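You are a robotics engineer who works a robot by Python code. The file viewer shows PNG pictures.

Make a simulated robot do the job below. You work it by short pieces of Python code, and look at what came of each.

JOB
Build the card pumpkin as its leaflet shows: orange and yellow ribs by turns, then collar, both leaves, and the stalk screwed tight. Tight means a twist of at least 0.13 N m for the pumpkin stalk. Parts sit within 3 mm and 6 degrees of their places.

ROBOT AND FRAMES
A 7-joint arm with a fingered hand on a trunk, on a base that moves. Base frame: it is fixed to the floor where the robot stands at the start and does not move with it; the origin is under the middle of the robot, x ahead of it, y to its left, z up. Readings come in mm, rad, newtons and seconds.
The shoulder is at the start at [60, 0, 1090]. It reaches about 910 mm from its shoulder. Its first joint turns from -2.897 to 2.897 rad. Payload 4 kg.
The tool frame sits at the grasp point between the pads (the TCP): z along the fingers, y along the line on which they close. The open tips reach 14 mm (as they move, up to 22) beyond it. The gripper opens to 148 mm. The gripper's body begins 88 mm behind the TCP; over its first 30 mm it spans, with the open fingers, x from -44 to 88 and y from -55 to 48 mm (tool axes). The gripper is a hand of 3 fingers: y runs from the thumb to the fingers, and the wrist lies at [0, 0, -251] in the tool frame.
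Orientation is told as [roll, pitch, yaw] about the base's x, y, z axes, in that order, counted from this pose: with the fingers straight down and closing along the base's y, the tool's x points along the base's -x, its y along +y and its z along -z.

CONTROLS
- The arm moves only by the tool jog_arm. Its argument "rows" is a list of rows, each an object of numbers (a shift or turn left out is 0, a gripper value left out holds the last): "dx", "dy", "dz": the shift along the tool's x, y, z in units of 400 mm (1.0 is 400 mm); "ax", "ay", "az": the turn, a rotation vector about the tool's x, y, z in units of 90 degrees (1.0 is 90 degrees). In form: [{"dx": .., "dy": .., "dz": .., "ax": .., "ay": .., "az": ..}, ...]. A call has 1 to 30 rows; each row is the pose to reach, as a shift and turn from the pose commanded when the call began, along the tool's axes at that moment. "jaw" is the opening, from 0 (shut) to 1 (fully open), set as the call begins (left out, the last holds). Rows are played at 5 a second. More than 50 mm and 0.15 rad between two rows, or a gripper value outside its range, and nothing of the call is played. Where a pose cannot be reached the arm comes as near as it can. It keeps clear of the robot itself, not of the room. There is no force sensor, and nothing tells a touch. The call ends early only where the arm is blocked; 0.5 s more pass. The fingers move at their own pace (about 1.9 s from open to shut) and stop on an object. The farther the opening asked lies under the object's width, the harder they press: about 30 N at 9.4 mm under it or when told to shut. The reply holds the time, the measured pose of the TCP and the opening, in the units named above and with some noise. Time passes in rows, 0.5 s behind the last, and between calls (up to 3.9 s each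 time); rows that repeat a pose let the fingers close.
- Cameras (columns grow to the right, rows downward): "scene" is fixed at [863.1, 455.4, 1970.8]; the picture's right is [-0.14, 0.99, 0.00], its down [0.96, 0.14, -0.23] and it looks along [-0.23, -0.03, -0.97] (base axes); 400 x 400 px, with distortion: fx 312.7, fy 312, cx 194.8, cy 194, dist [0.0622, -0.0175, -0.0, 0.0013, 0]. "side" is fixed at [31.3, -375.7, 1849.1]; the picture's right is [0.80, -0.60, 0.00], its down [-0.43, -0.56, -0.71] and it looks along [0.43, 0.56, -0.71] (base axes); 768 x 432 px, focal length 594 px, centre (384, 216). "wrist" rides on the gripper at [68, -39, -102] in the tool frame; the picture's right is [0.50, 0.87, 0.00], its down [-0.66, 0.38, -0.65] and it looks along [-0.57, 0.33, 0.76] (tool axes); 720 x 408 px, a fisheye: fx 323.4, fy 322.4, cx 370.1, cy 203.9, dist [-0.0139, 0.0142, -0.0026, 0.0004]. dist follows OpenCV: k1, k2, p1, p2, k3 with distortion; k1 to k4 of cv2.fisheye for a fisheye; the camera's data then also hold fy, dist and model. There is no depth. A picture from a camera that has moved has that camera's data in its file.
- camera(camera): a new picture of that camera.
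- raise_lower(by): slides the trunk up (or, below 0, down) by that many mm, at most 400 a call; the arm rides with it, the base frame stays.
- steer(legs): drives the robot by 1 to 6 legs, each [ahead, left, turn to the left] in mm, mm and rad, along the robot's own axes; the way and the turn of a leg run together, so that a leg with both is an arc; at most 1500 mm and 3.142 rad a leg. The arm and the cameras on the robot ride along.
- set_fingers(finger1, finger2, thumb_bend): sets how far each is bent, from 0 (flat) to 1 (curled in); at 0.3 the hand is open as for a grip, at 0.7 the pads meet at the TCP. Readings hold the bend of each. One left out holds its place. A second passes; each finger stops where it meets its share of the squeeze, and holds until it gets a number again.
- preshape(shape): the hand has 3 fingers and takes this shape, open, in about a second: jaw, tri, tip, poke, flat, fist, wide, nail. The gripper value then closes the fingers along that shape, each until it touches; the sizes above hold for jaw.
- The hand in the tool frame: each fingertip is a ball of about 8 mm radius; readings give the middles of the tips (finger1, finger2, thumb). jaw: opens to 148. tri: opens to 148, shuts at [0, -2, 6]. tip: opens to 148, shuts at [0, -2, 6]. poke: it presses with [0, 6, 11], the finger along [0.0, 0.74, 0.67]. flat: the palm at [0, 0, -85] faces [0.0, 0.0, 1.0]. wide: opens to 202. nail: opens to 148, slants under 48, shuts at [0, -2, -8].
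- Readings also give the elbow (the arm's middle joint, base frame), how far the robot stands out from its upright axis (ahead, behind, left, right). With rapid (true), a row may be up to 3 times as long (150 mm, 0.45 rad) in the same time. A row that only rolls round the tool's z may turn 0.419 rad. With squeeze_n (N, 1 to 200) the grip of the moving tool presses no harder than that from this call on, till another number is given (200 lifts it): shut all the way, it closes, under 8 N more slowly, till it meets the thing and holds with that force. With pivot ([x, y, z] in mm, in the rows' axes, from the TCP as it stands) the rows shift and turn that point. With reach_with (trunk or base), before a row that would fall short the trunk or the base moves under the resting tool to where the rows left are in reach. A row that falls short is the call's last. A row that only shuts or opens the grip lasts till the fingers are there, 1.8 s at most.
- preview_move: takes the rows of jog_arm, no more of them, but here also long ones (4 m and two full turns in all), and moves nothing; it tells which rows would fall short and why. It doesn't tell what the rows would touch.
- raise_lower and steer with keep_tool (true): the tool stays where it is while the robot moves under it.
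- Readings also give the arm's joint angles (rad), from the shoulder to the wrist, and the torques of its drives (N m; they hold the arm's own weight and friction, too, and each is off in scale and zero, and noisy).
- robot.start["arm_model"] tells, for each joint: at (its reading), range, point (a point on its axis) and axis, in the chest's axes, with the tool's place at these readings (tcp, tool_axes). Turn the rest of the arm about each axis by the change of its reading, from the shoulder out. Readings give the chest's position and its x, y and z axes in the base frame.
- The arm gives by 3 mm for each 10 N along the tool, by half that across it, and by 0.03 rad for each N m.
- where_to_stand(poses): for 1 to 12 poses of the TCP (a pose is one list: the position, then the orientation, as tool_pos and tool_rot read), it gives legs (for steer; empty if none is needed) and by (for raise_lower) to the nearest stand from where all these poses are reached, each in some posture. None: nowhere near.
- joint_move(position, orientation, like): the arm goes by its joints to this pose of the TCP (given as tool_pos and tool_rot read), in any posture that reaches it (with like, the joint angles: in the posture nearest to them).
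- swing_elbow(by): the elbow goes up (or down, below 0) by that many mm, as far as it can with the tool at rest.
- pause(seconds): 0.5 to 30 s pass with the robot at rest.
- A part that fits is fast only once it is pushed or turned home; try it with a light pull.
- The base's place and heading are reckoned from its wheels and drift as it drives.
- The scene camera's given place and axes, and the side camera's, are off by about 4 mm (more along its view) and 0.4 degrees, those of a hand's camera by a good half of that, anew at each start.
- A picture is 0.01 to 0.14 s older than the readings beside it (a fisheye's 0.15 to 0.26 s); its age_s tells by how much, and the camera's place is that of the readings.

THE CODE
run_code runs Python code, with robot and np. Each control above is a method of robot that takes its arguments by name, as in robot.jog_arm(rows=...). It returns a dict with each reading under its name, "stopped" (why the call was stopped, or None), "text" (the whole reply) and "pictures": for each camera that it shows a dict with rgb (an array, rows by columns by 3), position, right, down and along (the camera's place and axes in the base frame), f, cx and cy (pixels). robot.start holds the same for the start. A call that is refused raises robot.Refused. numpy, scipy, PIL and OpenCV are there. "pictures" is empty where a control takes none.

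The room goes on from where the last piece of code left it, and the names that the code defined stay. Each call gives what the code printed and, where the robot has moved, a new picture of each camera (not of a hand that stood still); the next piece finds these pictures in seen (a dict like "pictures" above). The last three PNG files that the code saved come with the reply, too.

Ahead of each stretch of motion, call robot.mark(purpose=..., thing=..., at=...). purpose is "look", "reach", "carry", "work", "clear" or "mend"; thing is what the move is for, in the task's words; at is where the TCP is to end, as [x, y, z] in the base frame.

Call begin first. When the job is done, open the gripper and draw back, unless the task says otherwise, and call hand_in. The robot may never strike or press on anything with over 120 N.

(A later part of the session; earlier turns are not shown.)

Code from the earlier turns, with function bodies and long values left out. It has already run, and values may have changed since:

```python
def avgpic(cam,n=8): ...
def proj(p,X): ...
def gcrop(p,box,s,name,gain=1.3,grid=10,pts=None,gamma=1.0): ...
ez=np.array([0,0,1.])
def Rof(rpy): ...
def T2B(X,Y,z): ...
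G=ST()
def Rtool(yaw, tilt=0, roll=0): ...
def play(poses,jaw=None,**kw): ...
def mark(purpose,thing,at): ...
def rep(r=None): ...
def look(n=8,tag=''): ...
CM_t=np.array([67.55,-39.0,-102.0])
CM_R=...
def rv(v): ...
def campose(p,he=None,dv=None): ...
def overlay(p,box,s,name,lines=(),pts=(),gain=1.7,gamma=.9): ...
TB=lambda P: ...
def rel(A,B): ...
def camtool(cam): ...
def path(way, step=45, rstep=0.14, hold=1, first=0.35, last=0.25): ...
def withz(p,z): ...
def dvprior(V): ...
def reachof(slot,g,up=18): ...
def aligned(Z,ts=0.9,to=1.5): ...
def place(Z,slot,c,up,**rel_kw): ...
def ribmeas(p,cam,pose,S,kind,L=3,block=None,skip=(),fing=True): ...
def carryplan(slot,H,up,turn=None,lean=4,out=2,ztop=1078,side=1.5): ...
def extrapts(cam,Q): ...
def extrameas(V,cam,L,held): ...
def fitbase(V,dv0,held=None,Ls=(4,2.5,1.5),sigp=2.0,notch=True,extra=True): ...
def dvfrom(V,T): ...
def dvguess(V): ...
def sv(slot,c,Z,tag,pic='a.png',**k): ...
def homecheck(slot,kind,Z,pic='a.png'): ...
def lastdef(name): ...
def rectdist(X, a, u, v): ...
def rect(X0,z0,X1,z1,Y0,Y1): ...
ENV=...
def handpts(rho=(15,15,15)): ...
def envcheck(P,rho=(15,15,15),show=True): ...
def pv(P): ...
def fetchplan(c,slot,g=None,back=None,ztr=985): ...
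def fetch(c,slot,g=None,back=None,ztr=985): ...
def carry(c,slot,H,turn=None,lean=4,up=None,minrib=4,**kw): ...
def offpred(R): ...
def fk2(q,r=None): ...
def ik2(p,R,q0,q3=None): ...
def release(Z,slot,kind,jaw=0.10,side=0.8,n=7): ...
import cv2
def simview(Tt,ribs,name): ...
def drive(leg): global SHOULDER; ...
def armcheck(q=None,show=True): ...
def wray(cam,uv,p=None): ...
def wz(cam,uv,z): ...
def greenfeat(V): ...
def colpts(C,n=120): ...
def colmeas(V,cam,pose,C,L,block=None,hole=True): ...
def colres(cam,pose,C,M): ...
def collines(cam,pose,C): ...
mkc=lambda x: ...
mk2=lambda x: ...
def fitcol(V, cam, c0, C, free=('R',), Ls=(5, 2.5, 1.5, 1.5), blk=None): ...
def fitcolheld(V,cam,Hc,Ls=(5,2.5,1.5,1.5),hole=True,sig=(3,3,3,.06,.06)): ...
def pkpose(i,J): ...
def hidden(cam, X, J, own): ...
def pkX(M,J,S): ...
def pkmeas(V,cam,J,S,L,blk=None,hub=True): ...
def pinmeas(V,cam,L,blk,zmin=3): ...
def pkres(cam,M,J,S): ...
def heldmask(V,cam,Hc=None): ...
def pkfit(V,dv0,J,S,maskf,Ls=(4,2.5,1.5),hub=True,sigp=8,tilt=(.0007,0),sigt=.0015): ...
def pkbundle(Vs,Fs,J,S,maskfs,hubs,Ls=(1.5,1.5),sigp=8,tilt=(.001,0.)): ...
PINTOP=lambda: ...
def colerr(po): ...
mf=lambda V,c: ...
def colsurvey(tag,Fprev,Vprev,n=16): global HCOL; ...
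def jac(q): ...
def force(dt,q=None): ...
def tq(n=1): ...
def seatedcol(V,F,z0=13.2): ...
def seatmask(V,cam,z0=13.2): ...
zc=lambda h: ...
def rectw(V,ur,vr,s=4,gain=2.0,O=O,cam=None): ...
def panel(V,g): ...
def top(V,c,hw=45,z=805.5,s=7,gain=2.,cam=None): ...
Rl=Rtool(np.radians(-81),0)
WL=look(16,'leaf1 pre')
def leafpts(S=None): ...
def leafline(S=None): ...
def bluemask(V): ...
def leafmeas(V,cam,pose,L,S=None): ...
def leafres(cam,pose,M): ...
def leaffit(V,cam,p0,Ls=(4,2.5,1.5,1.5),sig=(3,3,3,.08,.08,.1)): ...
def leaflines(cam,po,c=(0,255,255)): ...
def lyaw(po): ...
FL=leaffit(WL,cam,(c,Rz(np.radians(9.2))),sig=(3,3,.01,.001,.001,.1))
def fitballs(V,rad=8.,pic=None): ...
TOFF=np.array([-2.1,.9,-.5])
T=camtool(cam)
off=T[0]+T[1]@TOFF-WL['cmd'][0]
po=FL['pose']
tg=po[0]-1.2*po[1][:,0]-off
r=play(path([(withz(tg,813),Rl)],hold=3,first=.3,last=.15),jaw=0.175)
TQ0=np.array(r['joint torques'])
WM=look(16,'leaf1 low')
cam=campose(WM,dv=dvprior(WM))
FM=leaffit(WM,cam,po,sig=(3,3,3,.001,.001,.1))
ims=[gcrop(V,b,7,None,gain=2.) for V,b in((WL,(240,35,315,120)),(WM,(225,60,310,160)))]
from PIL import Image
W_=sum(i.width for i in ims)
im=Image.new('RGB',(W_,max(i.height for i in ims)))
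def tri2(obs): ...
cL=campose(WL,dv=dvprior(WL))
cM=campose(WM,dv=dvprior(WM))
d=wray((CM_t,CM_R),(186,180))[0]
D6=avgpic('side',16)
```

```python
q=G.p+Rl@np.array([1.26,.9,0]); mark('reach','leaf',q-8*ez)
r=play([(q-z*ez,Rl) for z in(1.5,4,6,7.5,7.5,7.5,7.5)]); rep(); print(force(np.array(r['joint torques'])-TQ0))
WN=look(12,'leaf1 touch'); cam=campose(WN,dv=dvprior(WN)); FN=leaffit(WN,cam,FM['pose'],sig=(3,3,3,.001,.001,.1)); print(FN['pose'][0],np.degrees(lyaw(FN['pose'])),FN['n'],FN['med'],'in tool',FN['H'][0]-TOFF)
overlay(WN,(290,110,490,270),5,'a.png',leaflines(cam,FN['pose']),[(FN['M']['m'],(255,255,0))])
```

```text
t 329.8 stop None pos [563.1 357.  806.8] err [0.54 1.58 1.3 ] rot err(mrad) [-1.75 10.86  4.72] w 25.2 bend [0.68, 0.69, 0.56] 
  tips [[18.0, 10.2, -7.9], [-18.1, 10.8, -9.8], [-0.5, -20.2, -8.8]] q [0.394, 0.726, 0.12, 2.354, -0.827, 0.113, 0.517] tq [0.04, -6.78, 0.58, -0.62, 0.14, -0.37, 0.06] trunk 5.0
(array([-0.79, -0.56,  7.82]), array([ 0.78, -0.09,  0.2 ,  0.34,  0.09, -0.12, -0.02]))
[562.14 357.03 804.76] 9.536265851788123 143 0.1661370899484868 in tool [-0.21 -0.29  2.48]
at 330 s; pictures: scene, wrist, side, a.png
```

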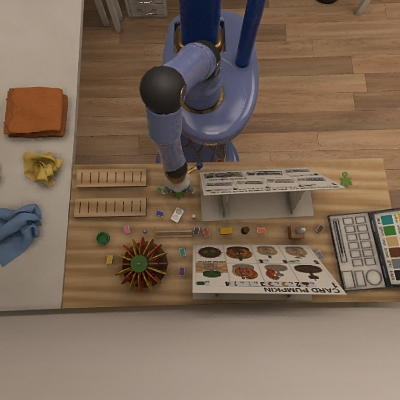

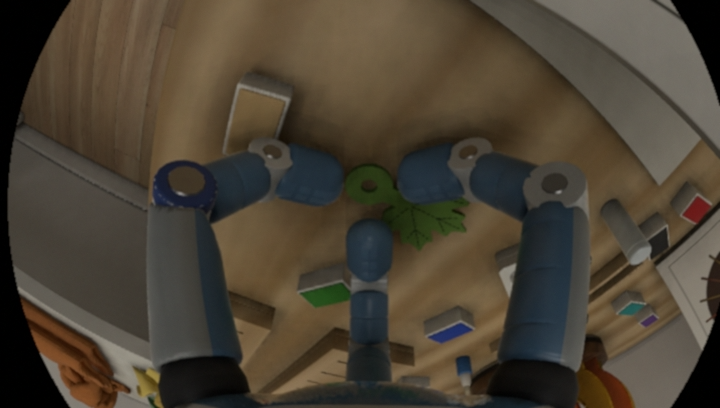

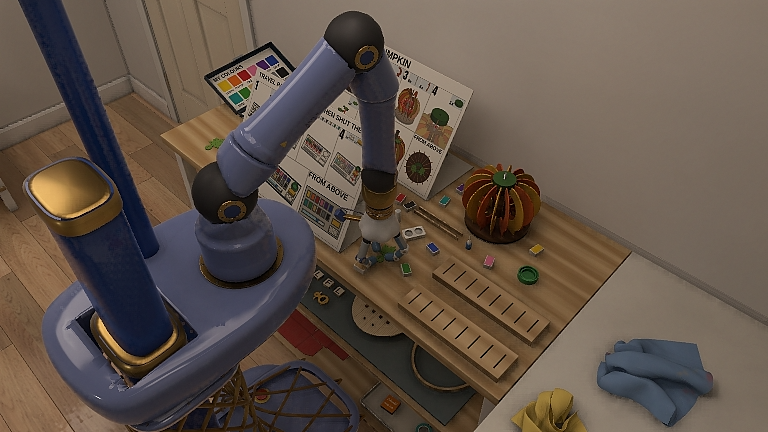

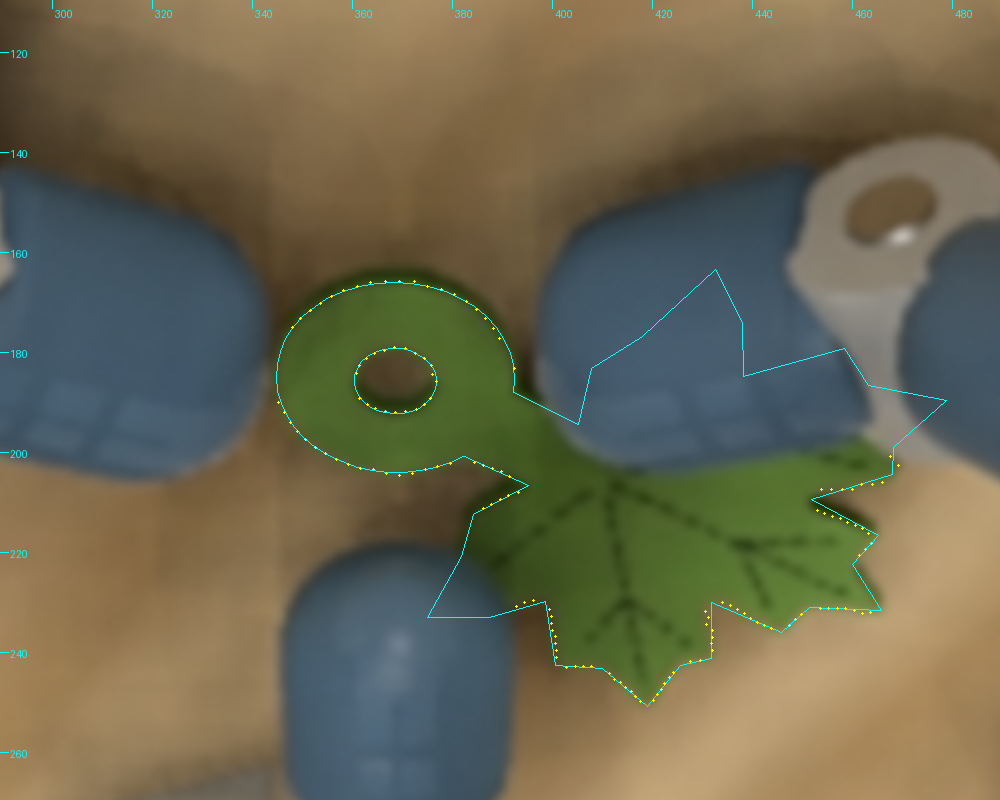

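```python
def wrench(dt,q=None):
    Jm=jac(G.last['joint angles'] if q is None else q); w=1/(1.4*np.array([.12,.2,.1,.14,.05,.055,.025])); A=-Jm.T*w[:,None]
    x=np.linalg.lstsq(A,np.array(dt)*w,rcond=None)[0]; return x,np.sqrt(np.diag(np.linalg.inv(A.T@A)))
t1=np.array(r['joint torques']); x,sd=wrench(t1-TQ0); print(x,sd,'in tool',Rl.T@x[:3],Rl.T@x[3:])
print(jac(G.last['joint angles']).round(2))
D7=avgpic('side',24); 
ims=[gcrop(V,(345,235,395,280),11,None,gain=1.8) for V in(D6,D7)]; im=Image.new('RGB',(sum(i.width for i in ims),ims[0].height)); im.paste(ims[0],(0,0)); im.paste(ims[1],(ims[0].width,0)); im.save('b.png')
gcrop(WN,(215,65,355,225),6,'a.png',gain=2.2)
d=wray((CM_t,CM_R),(270,152))[0]
```

```text
[-2.1   1.97  4.1  -1.97 -1.23 -0.01] [0.99 0.58 1.22 0.42 0.47 0.03] in tool [ 2.27 -1.76 -4.1 ] [-0.9  -2.14  0.01]
[[-0.04 -0.33  0.08 -0.56 -0.02 -0.2  -0.  ]
 [-0.3   0.08  0.45  0.09  0.02 -0.16 -0.  ]
 [-0.   -0.3   0.02 -0.05  0.    0.    0.  ]
 [ 0.    0.24  0.64  0.15  0.08 -0.63 -0.01]
 [ 0.    0.97 -0.16  0.99  0.07  0.78 -0.  ]
 [-1.    0.    0.75  0.08 -0.99  0.01 -1.  ]]
at 330 s; pictures: b.png, a.png
```

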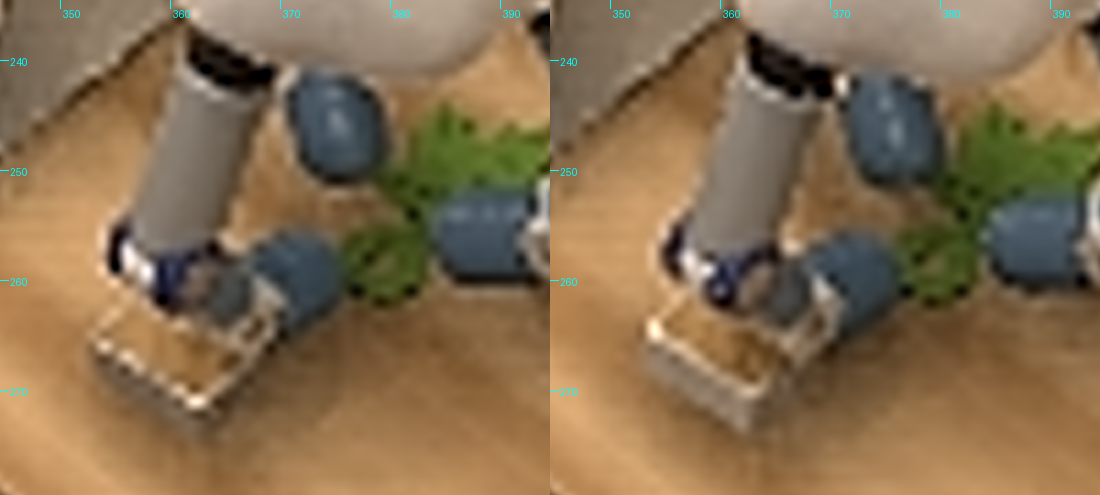

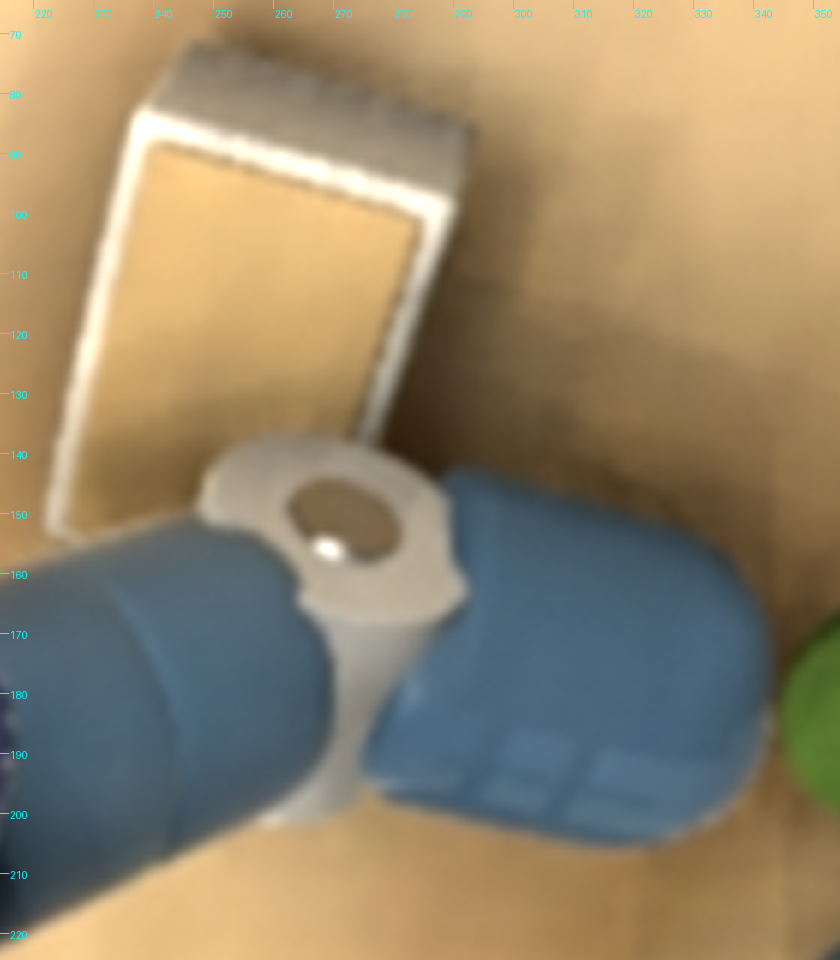

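```python
im=np.clip(WM['f32']*2.2,0,255).astype(np.uint8); cv2.imwrite('a.png',cv2.resize(im[0:300,420:720],None,fx=3.3,fy=3.3,interpolation=cv2.INTER_CUBIC)[...,::-1])
gcrop(D7,(325,190,385,250),14,'b.png',gain=1.6)
im=np.ascontiguousarray(top(WL,T2B(620,260,0),hw=100,z=814,s=5,gain=1.8,cam=cL))
for k in range(-100,101,20):
    cv2.putText(im,str(620-k),(2,(k+100)*5+4),0,.45,(0,255,255),1); cv2.putText(im,str(260-k),((k+100)*5-12,14),0,.45,(0,255,255),1)
cv2.imwrite('c.png',im[...,::-1])
T=(np.array(G.last['tool_pos']),Rof(G.last['tool_rot'])); print(proj(D7,T[0]+T[1]@np.array([68,-39,-102.])),proj(D7,T[0]+T[1]@np.array([0,0,-136.])),proj(D7,T[0]+T[1]@np.array([68,-39,-132.])),proj(D7,T[0]+T[1]@np.array([88,-50,-102.])))
```

```text
[[342.48 221.24]] [[376.65 216.45]] [[341.92 211.54]] [[332.71 219.33]]
at 330 s; pictures: a.png, b.png, c.png
```

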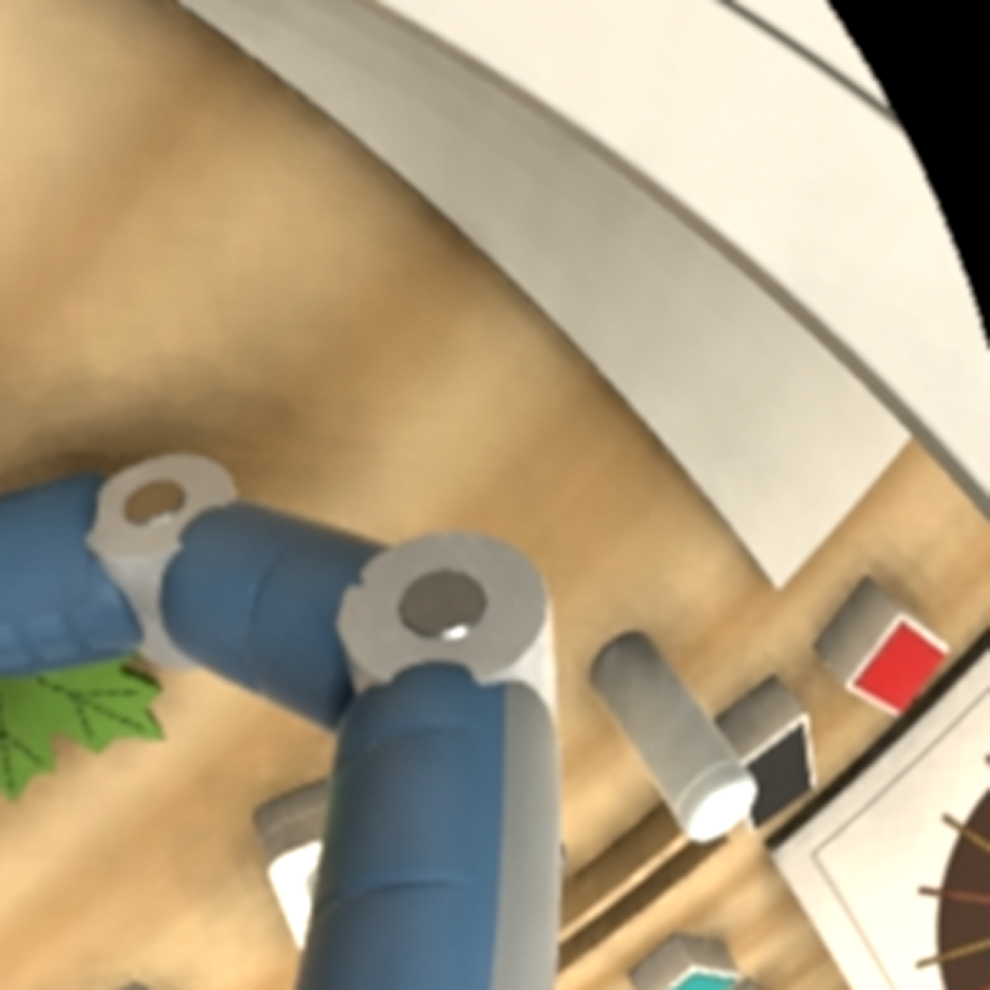

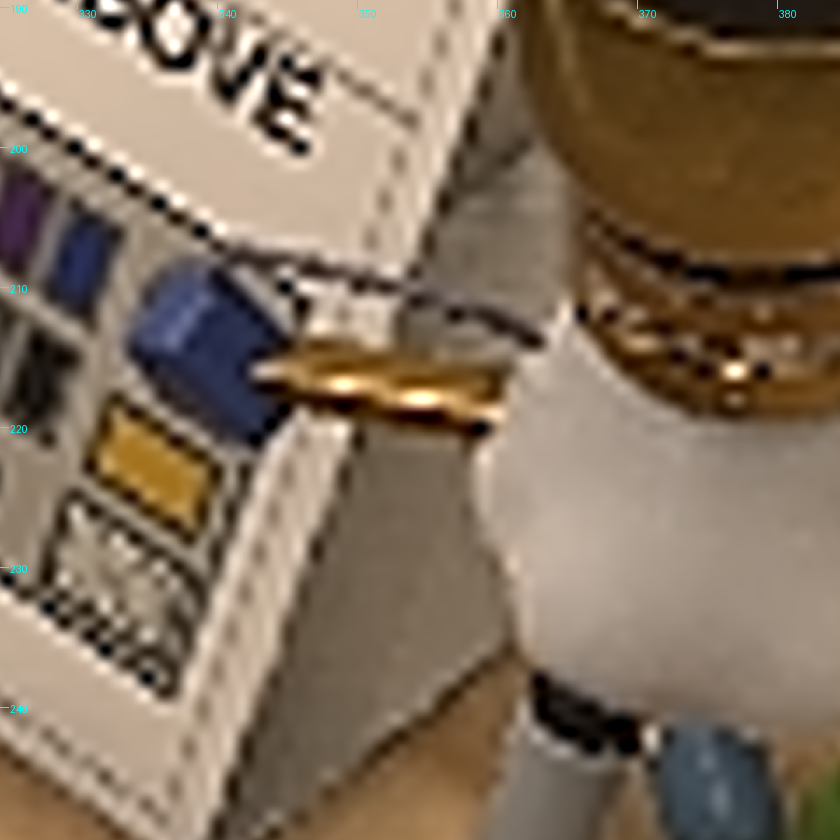

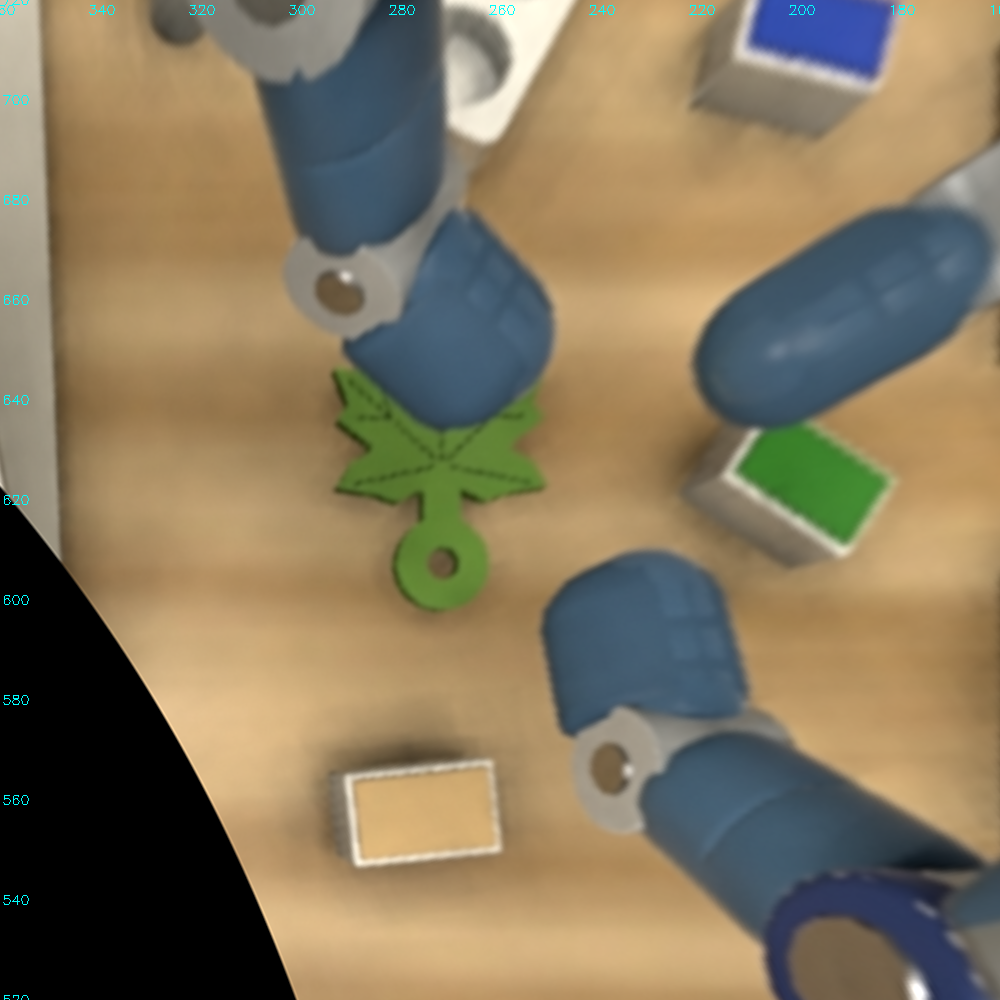

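```python
Es=[]
for px in((535,0),(632,63.6),(700,127)):
    d=wray(cM,px)[0]; o=TB(cM[0])[0]; dt=TB(cM[0]+d)[0]-o; Es.append(o+dt*(349-o[1])/dt[1])
Es=np.array(Es); print(Es, 'slope',np.polyfit(Es[:,2],Es[:,0],1),'camera now',TB(campose(WN)[0]))
k=np.polyfit(Es[:,2],Es[:,0],1); ENV['paint leaflet']=rect(np.polyval(k,805),805,np.polyval(k,1073),1073,349,775); print(np.polyval(k,[805,1073]))
g=np.array([[a,b,c] for a in(-12,0,12) for b in(-12,0,12) for c in(0,-14,-28)]); CAMBOX=CM_t+g@CM_R.T; print(CAMBOX.min(0),CAMBOX.max(0))
for dx,dy,yaw in((0,0,0),(14,0,0),(14,-4,0),(14,-4,8),(20,-4,0)):
    p=withz(T2B(609+dx,268+dy,0),803); R=Rtool(np.radians(-81+yaw),0); print(dx,dy,yaw,rectdist(p+CAMBOX@R.T,*ENV['paint leaflet']).min().round(1))
```

```text
[[589.09 349.   865.42]
 [596.87 349.   882.68]
 [602.11 349.   892.86]] slope [  0.47 180.49] camera now [[571.37 339.43 909.34]]
[560.47 686.98]
[  53.69  -63.09 -131.02] [ 97.28 -24.07 -94.14]
0 0 0 25.9
14 0 0 13.3
14 -4 0 13.8
14 -4 8 25.0
20 -4 0 8.7
at 330 s; pictures: none, as the robot has not moved
```

```python
ENV['paint leaflet']=rect(553,805,713,1073,349,775)
q=withz(G.p,824.5); mark('mend','leaf',q)
play([(withz(q,809),Rl),(withz(q,817),Rl),(q,Rl)]); rep()
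r=robot.set_fingers(thumb_bend=0.61); G.last=r; rep(); TQ0=np.array(r['joint torques'])
WO=look(12,'leaf1 thumb'); cam=campose(WO,dv=dvprior(WO)); FO=leaffit(WO,cam,FM['pose'],sig=(3,3,3,.001,.001,.1)); print(FO['pose'][0],np.degrees(lyaw(FO['pose'])),FO['n'],FO['med'],'in tool',FO['H'][0]-TOFF)
overlay(WO,(220,50,490,270),4,'a.png',leaflines(cam,FO['pose']),[(FO['M']['m'],(255,255,0))])
```

```text
t 330.8 stop None pos [563.7 355.5 823.3] err [ 1.14  0.08 -1.2 ] rot err(mrad) [-0.83 -1.15  2.72] w 25.8 bend [0.68, 0.69, 0.56] 
  tips [[18.0, 10.2, -7.9], [-18.1, 10.8, -9.8], [-0.6, -21.0, -8.2]] q [0.443, 0.672, 0.168, 2.379, -0.813, 0.143, 0.492] tq [0.17, -8.36, 0.6, -1.34, 0.06, -0.02, -0.01] trunk 5.0
t 331.7 stop None pos [563.8 355.7 823. ] err [ 1.24  0.28 -1.5 ] rot err(mrad) [0.83 1.15 2.72] w 17.2 bend [0.68, 0.69, 0.62] 
  tips [[18.0, 10.2, -7.9], [-18.1, 10.8, -9.8], [-0.5, -16.2, -3.0]] q [0.445, 0.672, 0.168, 2.379, -0.813, 0.143, 0.492] tq [-0.21, -8.52, 0.62, -1.47, 0.06, -0.05, 0.03] trunk 5.0
[562.39 356.97 806.11] 9.373020391752924 127 0.17593323320035223 in tool [ 0.65 -0.23 18.1 ]
at 332 s; pictures: scene, wrist, side, a.png
```

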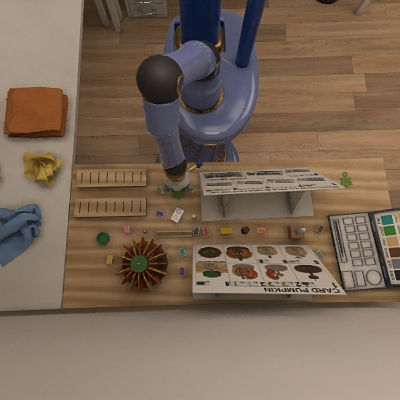

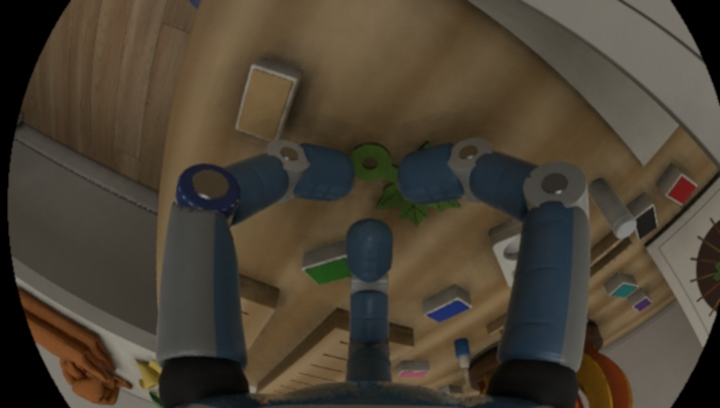

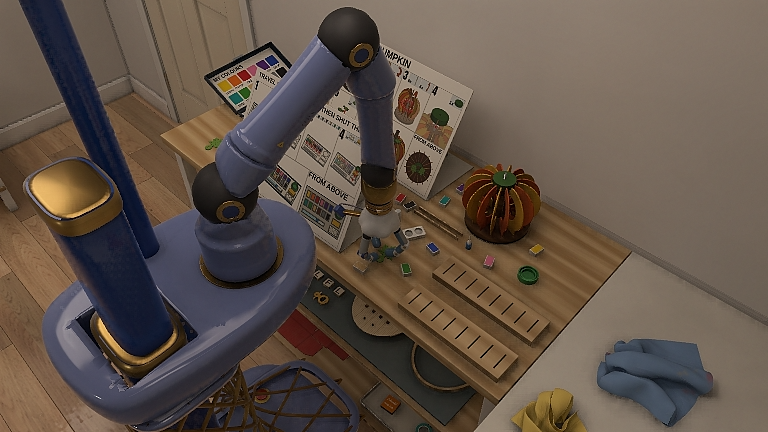

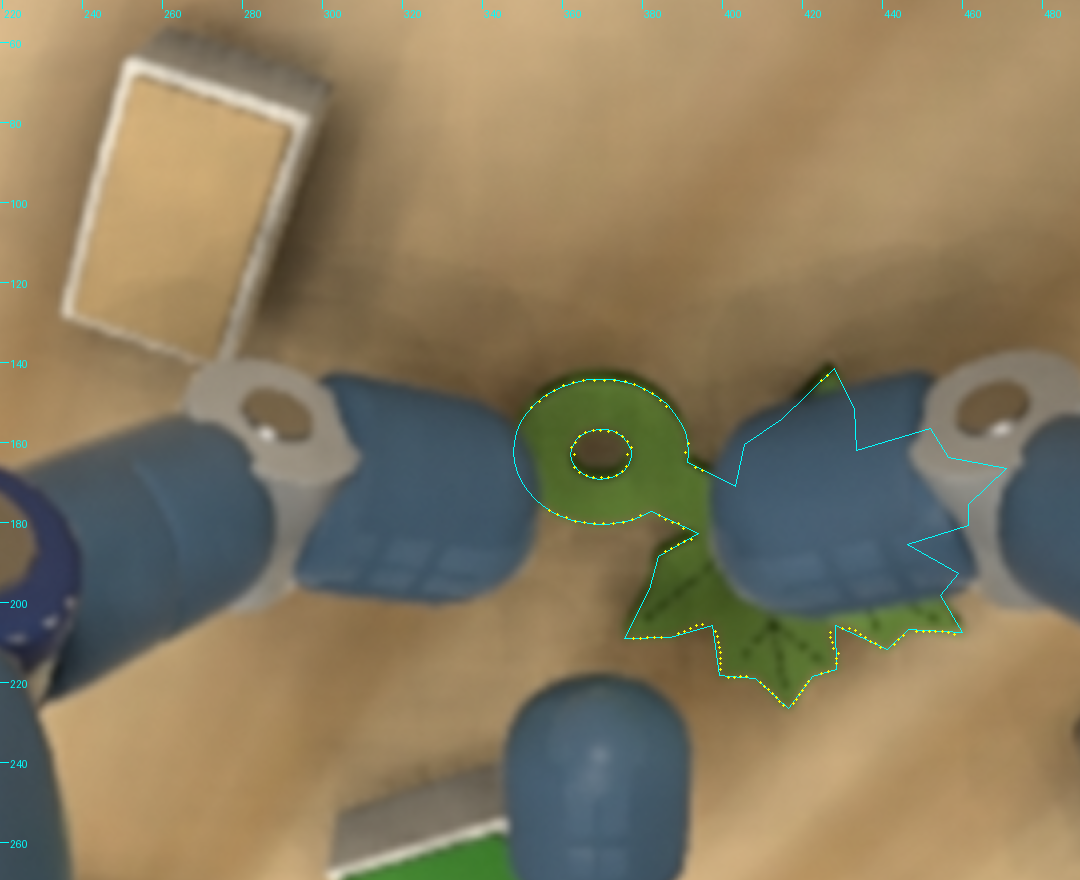

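```python
d=wray((CM_t,CM_R),(289,153))[0]
for xs in(8,9,10): print(xs,CM_t+d*((xs+TOFF[0]-CM_t[0])/d[0])-TOFF)
cO=campose(WO,dv=dvprior(WO))
for px in((297,79.5),(251,63.5),(235.5,128)): print(TB(wz(cO,px,814)),rel(camtool(cO),(wz(cO,px,814)[0],np.eye(3)))[0]-TOFF)
for px in((298.5,54),(265.5,44),(248,100),(283,111)): print('before',TB(wz(cL,px,814)))
D8=avgpic('side',24); gcrop(D8,(345,225,415,285),13,'b.png',gain=1.7)
```

```text
8 [  8.   -35.54 -11.31]
9 [  9.   -35.61 -12.77]
10 [ 10.   -35.68 -14.24]
[[565.26 292.04 814.  ]] [ 24.22 -44.26  10.5 ]
[[546.9  290.21 814.  ]] [ 22.54 -62.64  10.61]
[[550.32 261.43 814.  ]] [ -6.26 -59.47  10.57]
before [[562.36 291.44 814.  ]]
before [[546.66 289.2  814.  ]]
before [[549.36 259.45 814.  ]]
before [[567.64 261.98 814.  ]]
at 332 s; pictures: b.png
```

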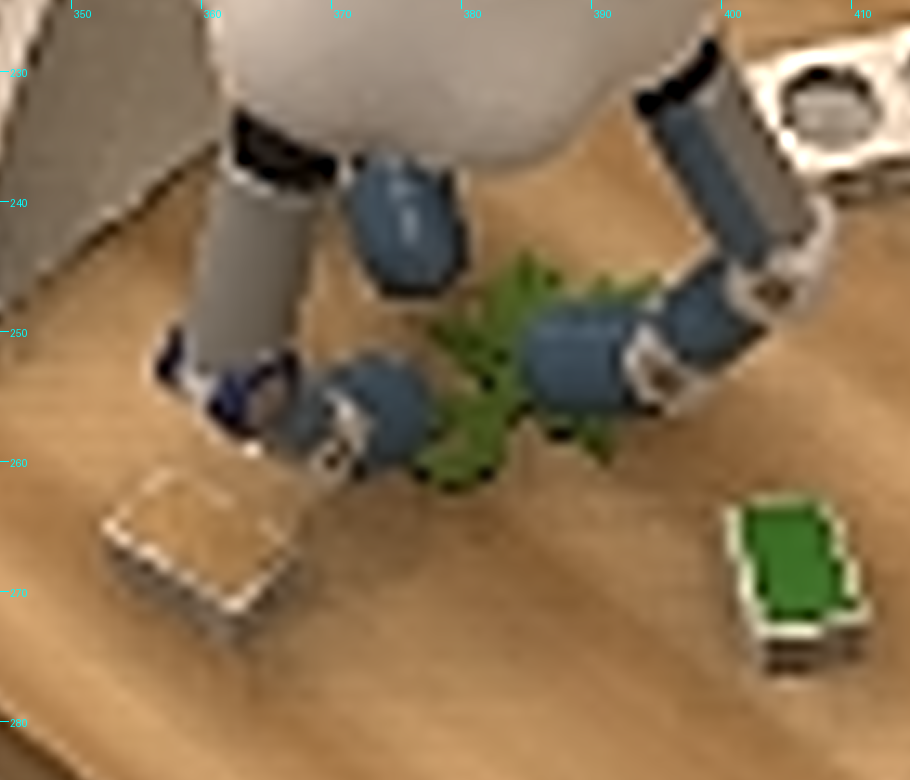

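```python
tipT=np.array([-.5,-16.2,-3.]); tip0=G.p+Rl@tipT; fw=Rl[:,1]; lf=Rl[:,0]
def thumbpose(tip,deg):
    R=rv(np.cross(ez,fw)*np.radians(deg))@Rl; return (tip-R@tipT,R)
print(TB(tip0),fw,lf, (thumbpose(tip0,4)[1]@[0,0,-100.])@fw)
tip1=tip0+0.3*fw+2.0*lf-14.2*ez
P=[thumbpose(tip0+(tip1-tip0)*np.array([s,s,t]),4*s) for s,t in((.5,.2),(1,.5),(1,.75),(1,.92),(1,1))]
print([rectdist(p+CAMBOX@R.T,*ENV['paint leaflet']).min().round(1) for p,R in P])
mark('work','leaf',P[-1][0]); r=play(P+P[-1:]*3); rep(); print(force(np.array(r['joint torques'])-TQ0))
WP=look(12,'leaf1 thumb down'); cam=campose(WP,dv=dvprior(WP)); FP_=leaffit(WP,cam,FO['pose'],sig=(3,3,3,.001,.001,.1)); print(FP_['pose'][0],np.degrees(lyaw(FP_['pose'])),FP_['n'],FP_['med'])
T=camtool(cam); tp=T[0]+T[1]@(TOFF+np.array(r['fingertips'][2])); print('thumb ball centre from ring top centre',(tp-FP_['pose'][0])@np.c_[fw,lf,ez])
overlay(WP,(220,50,490,270),4,'a.png',leaflines(cam,FP_['pose']),[(FP_['M']['m'],(255,255,0))])
D8=avgpic('side',16); gcrop(D8,(345,225,415,285),13,'b.png',gain=1.7)
```

```text
[[593.19 266.69 827.5 ]] [0.99 0.16 0.  ] [-0.16  0.99  0.  ] 6.975647374412531
[np.float64(34.7), np.float64(29.9), np.float64(28.1), np.float64(26.8), np.float64(26.3)]
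t 333.4 stop None pos [564.3 357.4 807.1] err [ 2.   -0.01 -2.08] rot err(mrad) [ 2.73 -4.44  1.71] w 17.2 bend [0.68, 0.69, 0.63] 
  tips [[18.0, 10.2, -7.9], [-18.1, 10.8, -9.8], [-0.7, -15.5, -1.5]] q [0.461, 0.744, 0.209, 2.314, -0.787, 0.225, 0.475] tq [-0.11, -9.32, 0.55, -1.15, 0.03, 0.03, 0.0] trunk 5.0
(array([ 0.41,  0.11, -2.57]), array([ 0.05, -0.15, -0.08,  0.23, -0.04, -0.06, -0.03]))
[562.62 357.04 806.06] 9.40312022115602 135 0.21898572702360525
thumb ball centre from ring top centre [-14.83   0.61   5.58]
at 333 s; pictures: scene, wrist, side, a.png, b.png
```

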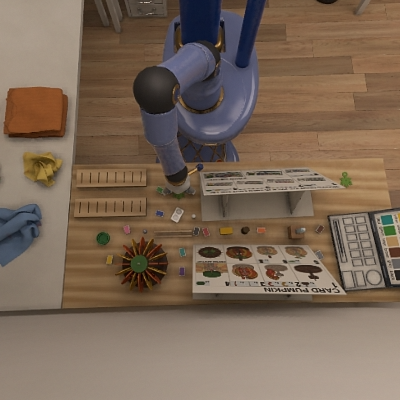

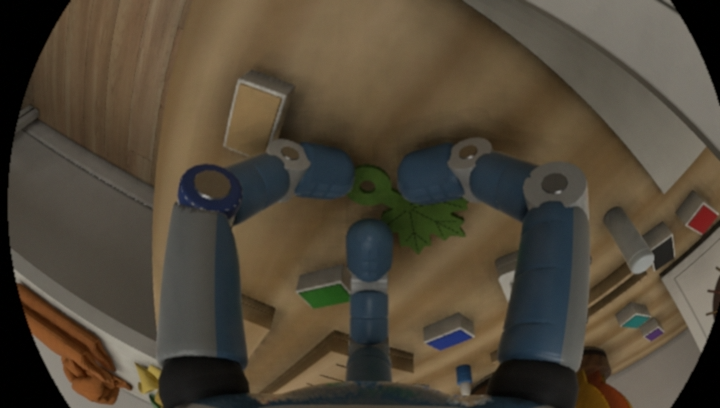

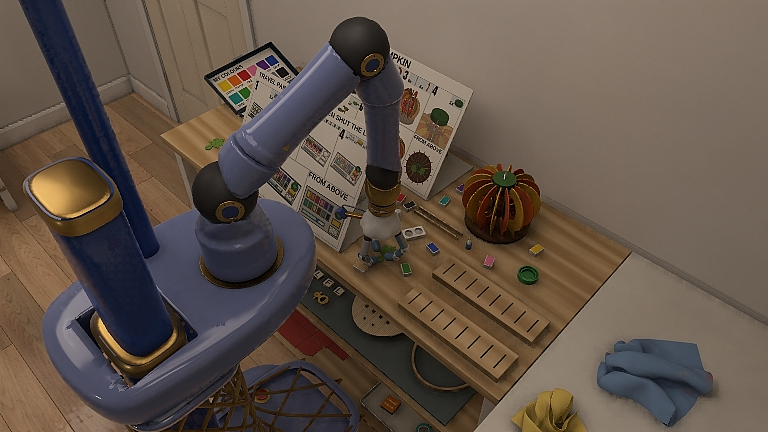

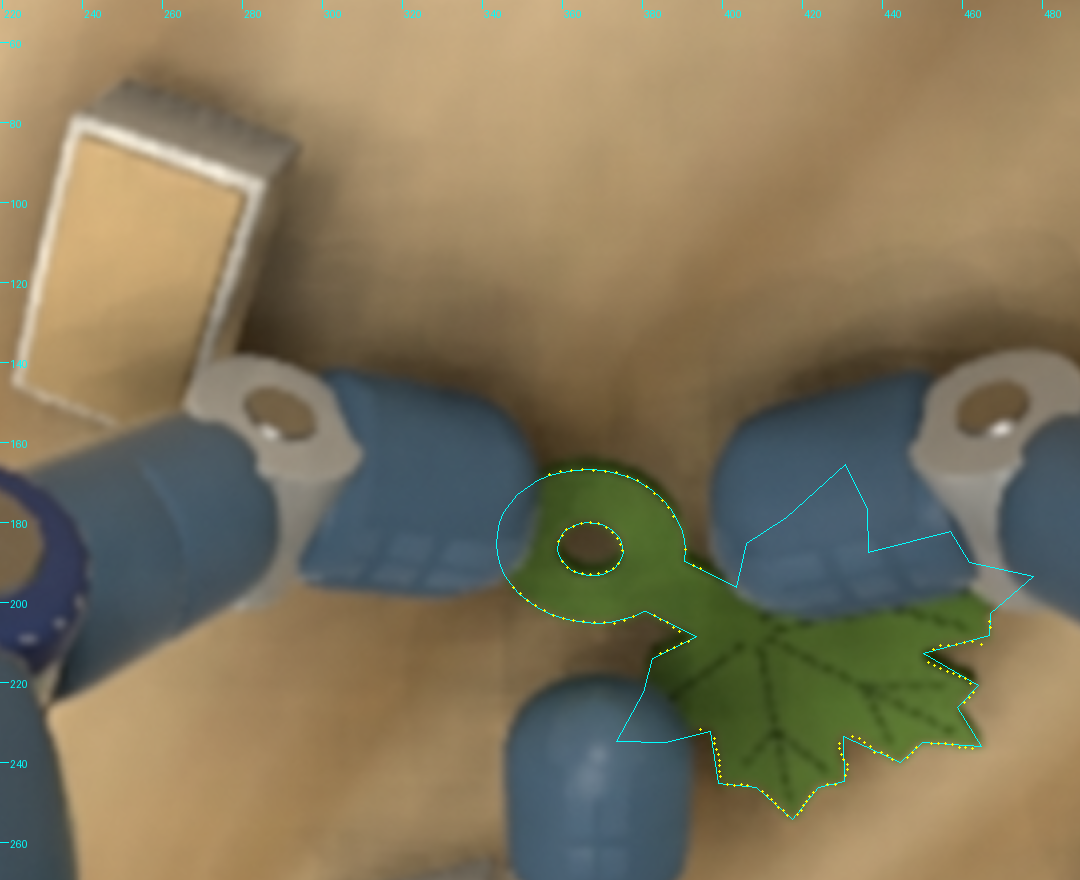

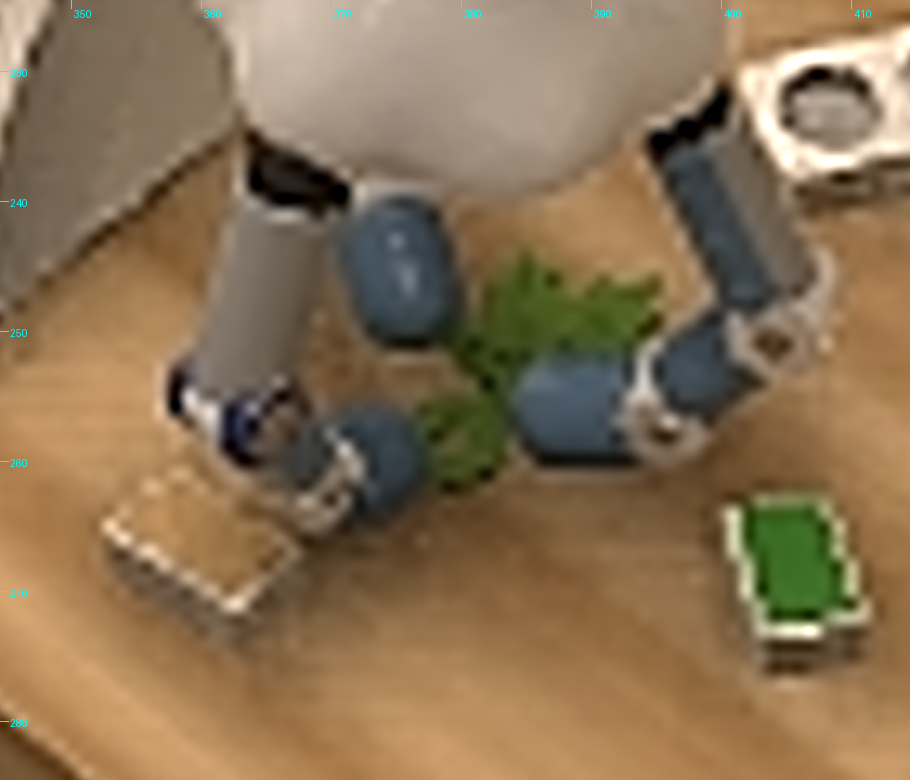

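```python
tipT=np.array([-.5,-15.8,-2.2]); tipa=G.p+G.R@tipT; TQ0=np.array(r['joint torques'])
P=[thumbpose(tipa+s*fw+.6*min(1,s/3)*lf-.3*min(1,s/3)*ez,4*max(0,1-s/15)) for s in(1,3,6,9,12,14,15)]
print([rectdist(p+CAMBOX@R.T,*ENV['paint leaflet']).min().round(1) for p,R in P])
mark('work','leaf',P[-1][0]); r=play(P+P[-1:]*2); rep(); print(force(np.array(r['joint torques'])-TQ0))
WQ=look(12,'leaf1 pushed'); cam=campose(WQ,dv=dvprior(WQ)); c=wz(cam,(367,186),806)[0]
gcrop(WQ,(220,50,490,270),4,'a.png',gain=1.8)
```

```text
[np.float64(25.7), np.float64(24.6), np.float64(23.0), np.float64(21.4), np.float64(19.9), np.float64(18.8), np.float64(18.3)]
t 335.3 stop None pos [578.9 362.  806.4] err [ 1.69  1.62 -3.57] rot err(mrad) [ 0.68  2.13 -0.28] w 17.2 bend [0.68, 0.69, 0.63] 
  tips [[18.0, 10.2, -7.9], [-18.1, 10.8, -9.8], [-0.7, -15.5, -1.5]] q [0.407, 0.735, 0.155, 2.318, -0.805, 0.141, 0.508] tq [-0.53, -8.95, 0.44, -1.19, 0.04, -0.06, 0.05] trunk 5.0
(array([-0.26, -0.28,  1.54]), array([-0.32, -0.05, -0.21, -0.02,  0.01,  0.  ,  0.05]))
at 335 s; pictures: scene, wrist, side, a.png
```

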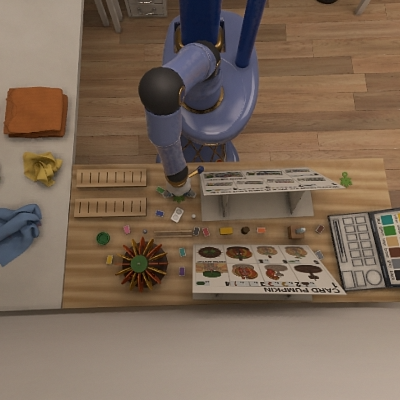

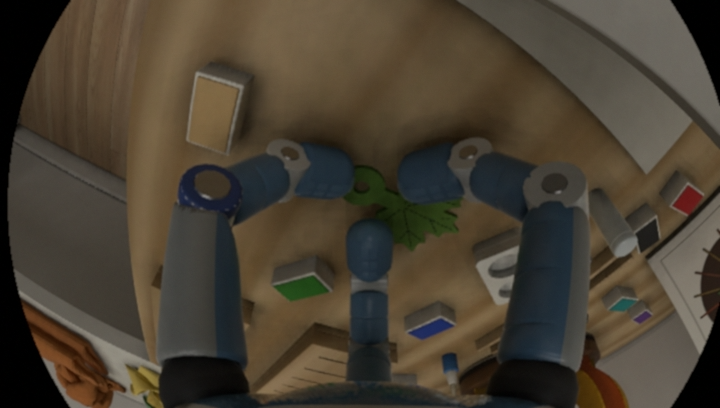

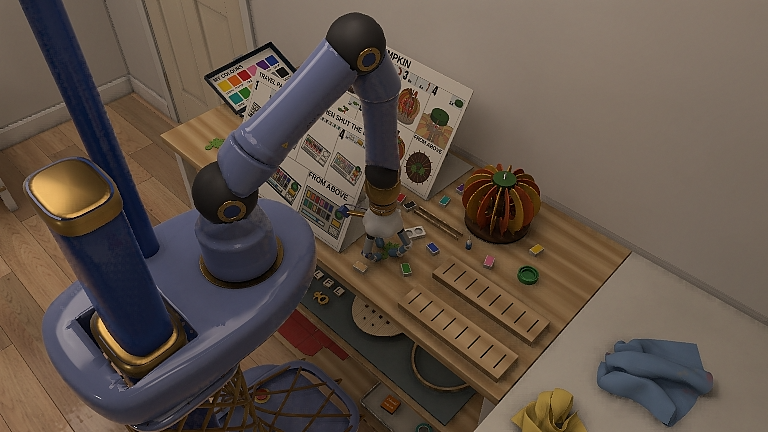

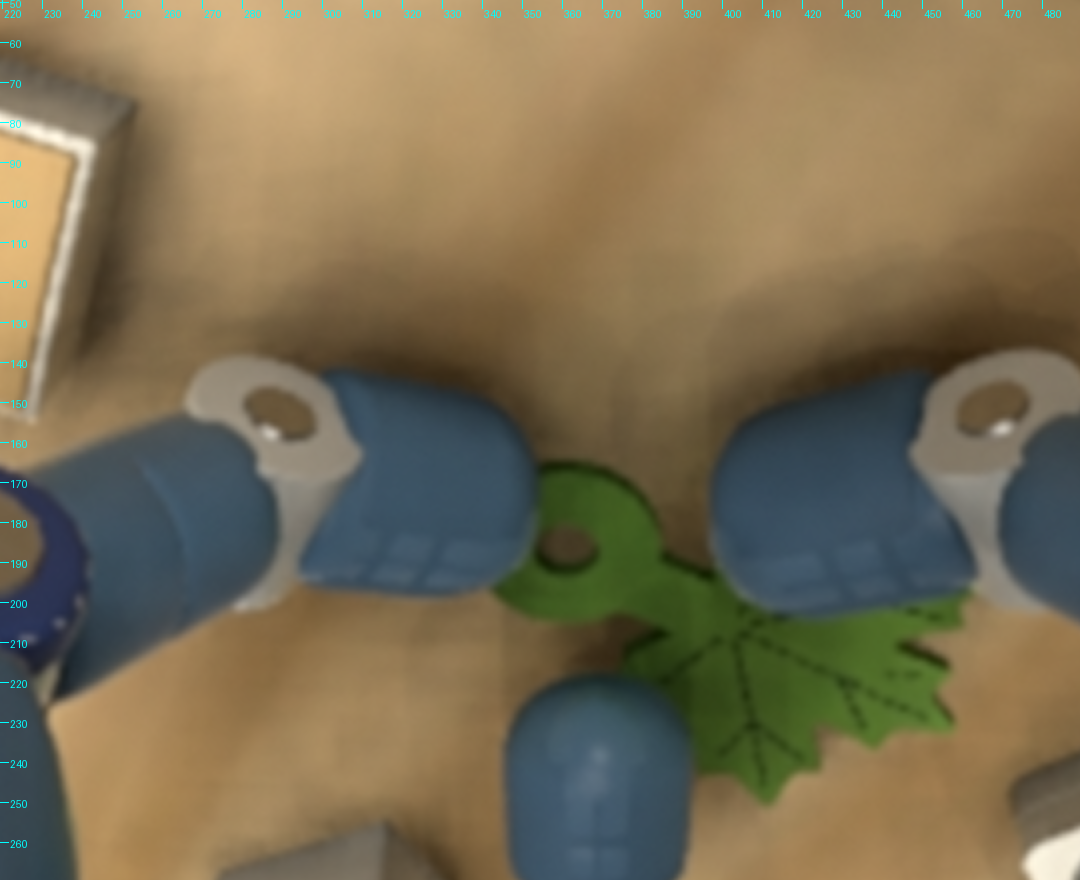

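```python
c=wz(cam,(361,186),806)[0]; FQ=leaffit(WQ,cam,(c,FO['pose'][1]),sig=(3,3,3,.02,.02,.1)); print(FQ['pose'][0],np.degrees(lyaw(FQ['pose'])),FQ['n'],FQ['med'],'in tool',FQ['H'][0]-TOFF,'tilt',np.degrees(FQ['pose'][1][:2,2]))
T=camtool(cam); tp=T[0]+T[1]@(TOFF+np.array([-.5,-15.8,-2.2])); print('thumb ball centre from ring top centre',(tp-FQ['pose'][0])@np.c_[fw,lf,ez])
overlay(WQ,(300,120,490,270),5,'a.png',leaflines(cam,FQ['pose']),[(FQ['M']['m'],(255,255,0))])
```

```text
[575.65 359.25 804.7 ] 8.833377749652712 125 0.23835651693527043 in tool [-3.1  -2.21  3.51] tilt [-0.39 -0.16]
thumb ball centre from ring top centre [-13.54   2.6    5.82]
at 335 s; pictures: a.png
```

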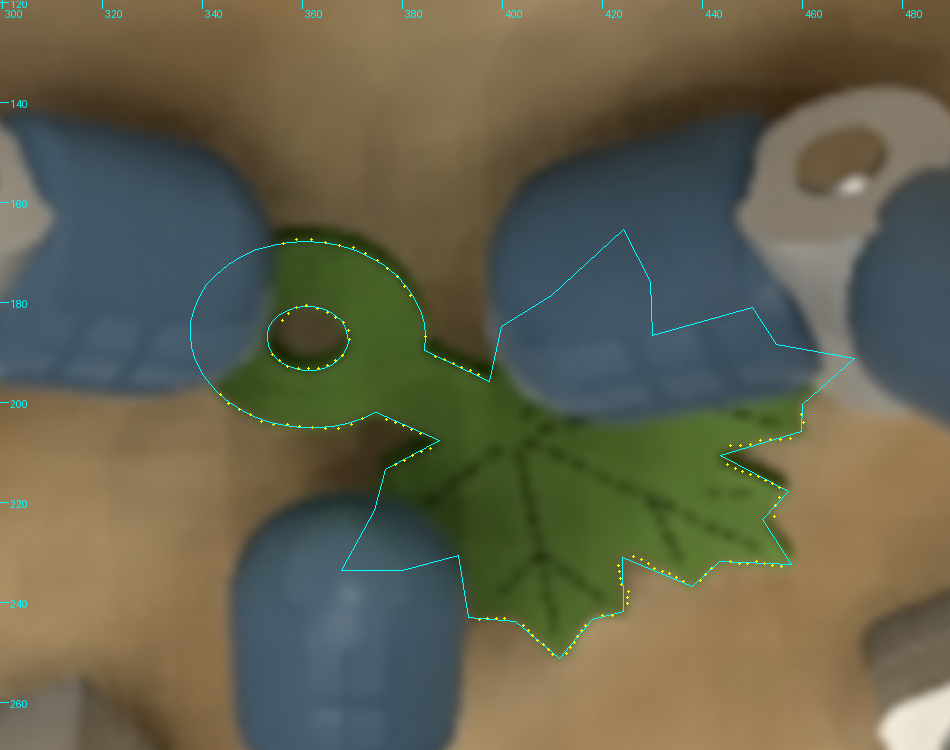

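```python
q=G.p+Rl@np.array([-3.1,-3.2,0]); mark('reach','leaf',q-6.5*ez)
r=play([(G.p+(q-G.p)*.6+.3*ez,Rl),(q+.3*ez,Rl),(q,Rl)],jaw=0.175); rep(); TQ0=np.array(r['joint torques'])
assert r['fingertips'][2][2]<-6 and r['fingertips'][2][1]<-19
r=play([(q-z*ez,Rl) for z in(2,4.5,6.3,6.3,6.3,6.3)]); rep(); print(force(np.array(r['joint torques'])-TQ0))
WR=look(12,'leaf1 nails down'); cam=campose(WR,dv=dvprior(WR)); FR_=leaffit(WR,cam,FQ['pose'],sig=(3,3,3,.02,.02,.1)); print(FR_['pose'][0],np.degrees(lyaw(FR_['pose'])),FR_['n'],FR_['med'],'in tool',FR_['H'][0]-TOFF,'tilt',np.degrees(FR_['pose'][1][:2,2]))
overlay(WR,(290,110,490,270),5,'a.png',leaflines(cam,FR_['pose']),[(FR_['M']['m'],(255,255,0))])
```

```text
t 336.0 stop None pos [574.2 359.1 807.1] err [-0.34  2.29 -2.87] rot err(mrad) [ 0.68  2.13 -0.28] w 25.3 bend [0.68, 0.69, 0.56] 
  tips [[17.4, 11.2, -8.1], [-18.1, 10.8, -9.8], [-0.4, -21.3, -8.0]] q [0.412, 0.731, 0.148, 2.327, -0.81, 0.134, 0.503] tq [-0.06, -8.63, 0.48, -1.36, 0.03, 0.03, 0.05] trunk 5.0
t 337.3 stop None pos [576.4 357.7 802. ] err [ 1.86  0.89 -1.67] rot err(mrad) [ 0.68  2.13 -0.28] w 26.1 bend [0.68, 0.69, 0.56] 
  tips [[17.5, 10.5, -8.1], [-18.1, 10.8, -9.8], [-0.4, -21.3, -8.0]] q [0.398, 0.749, 0.131, 2.318, -0.813, 0.12, 0.506] tq [0.01, -9.29, 0.58, -1.31, 0.09, 0.04, 0.04] trunk 5.0
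(array([ 0.24, -0.12, -2.35]), array([ 0.1 , -0.02,  0.  ,  0.04,  0.05, -0.02, -0.01]))
[574.79 358.51 804.89] 8.965062128058344 145 0.20456997546420758 in tool [ 0.56  0.33 -1.4 ] tilt [-0.41 -0.28]
at 337 s; pictures: scene, wrist, side, a.png
```

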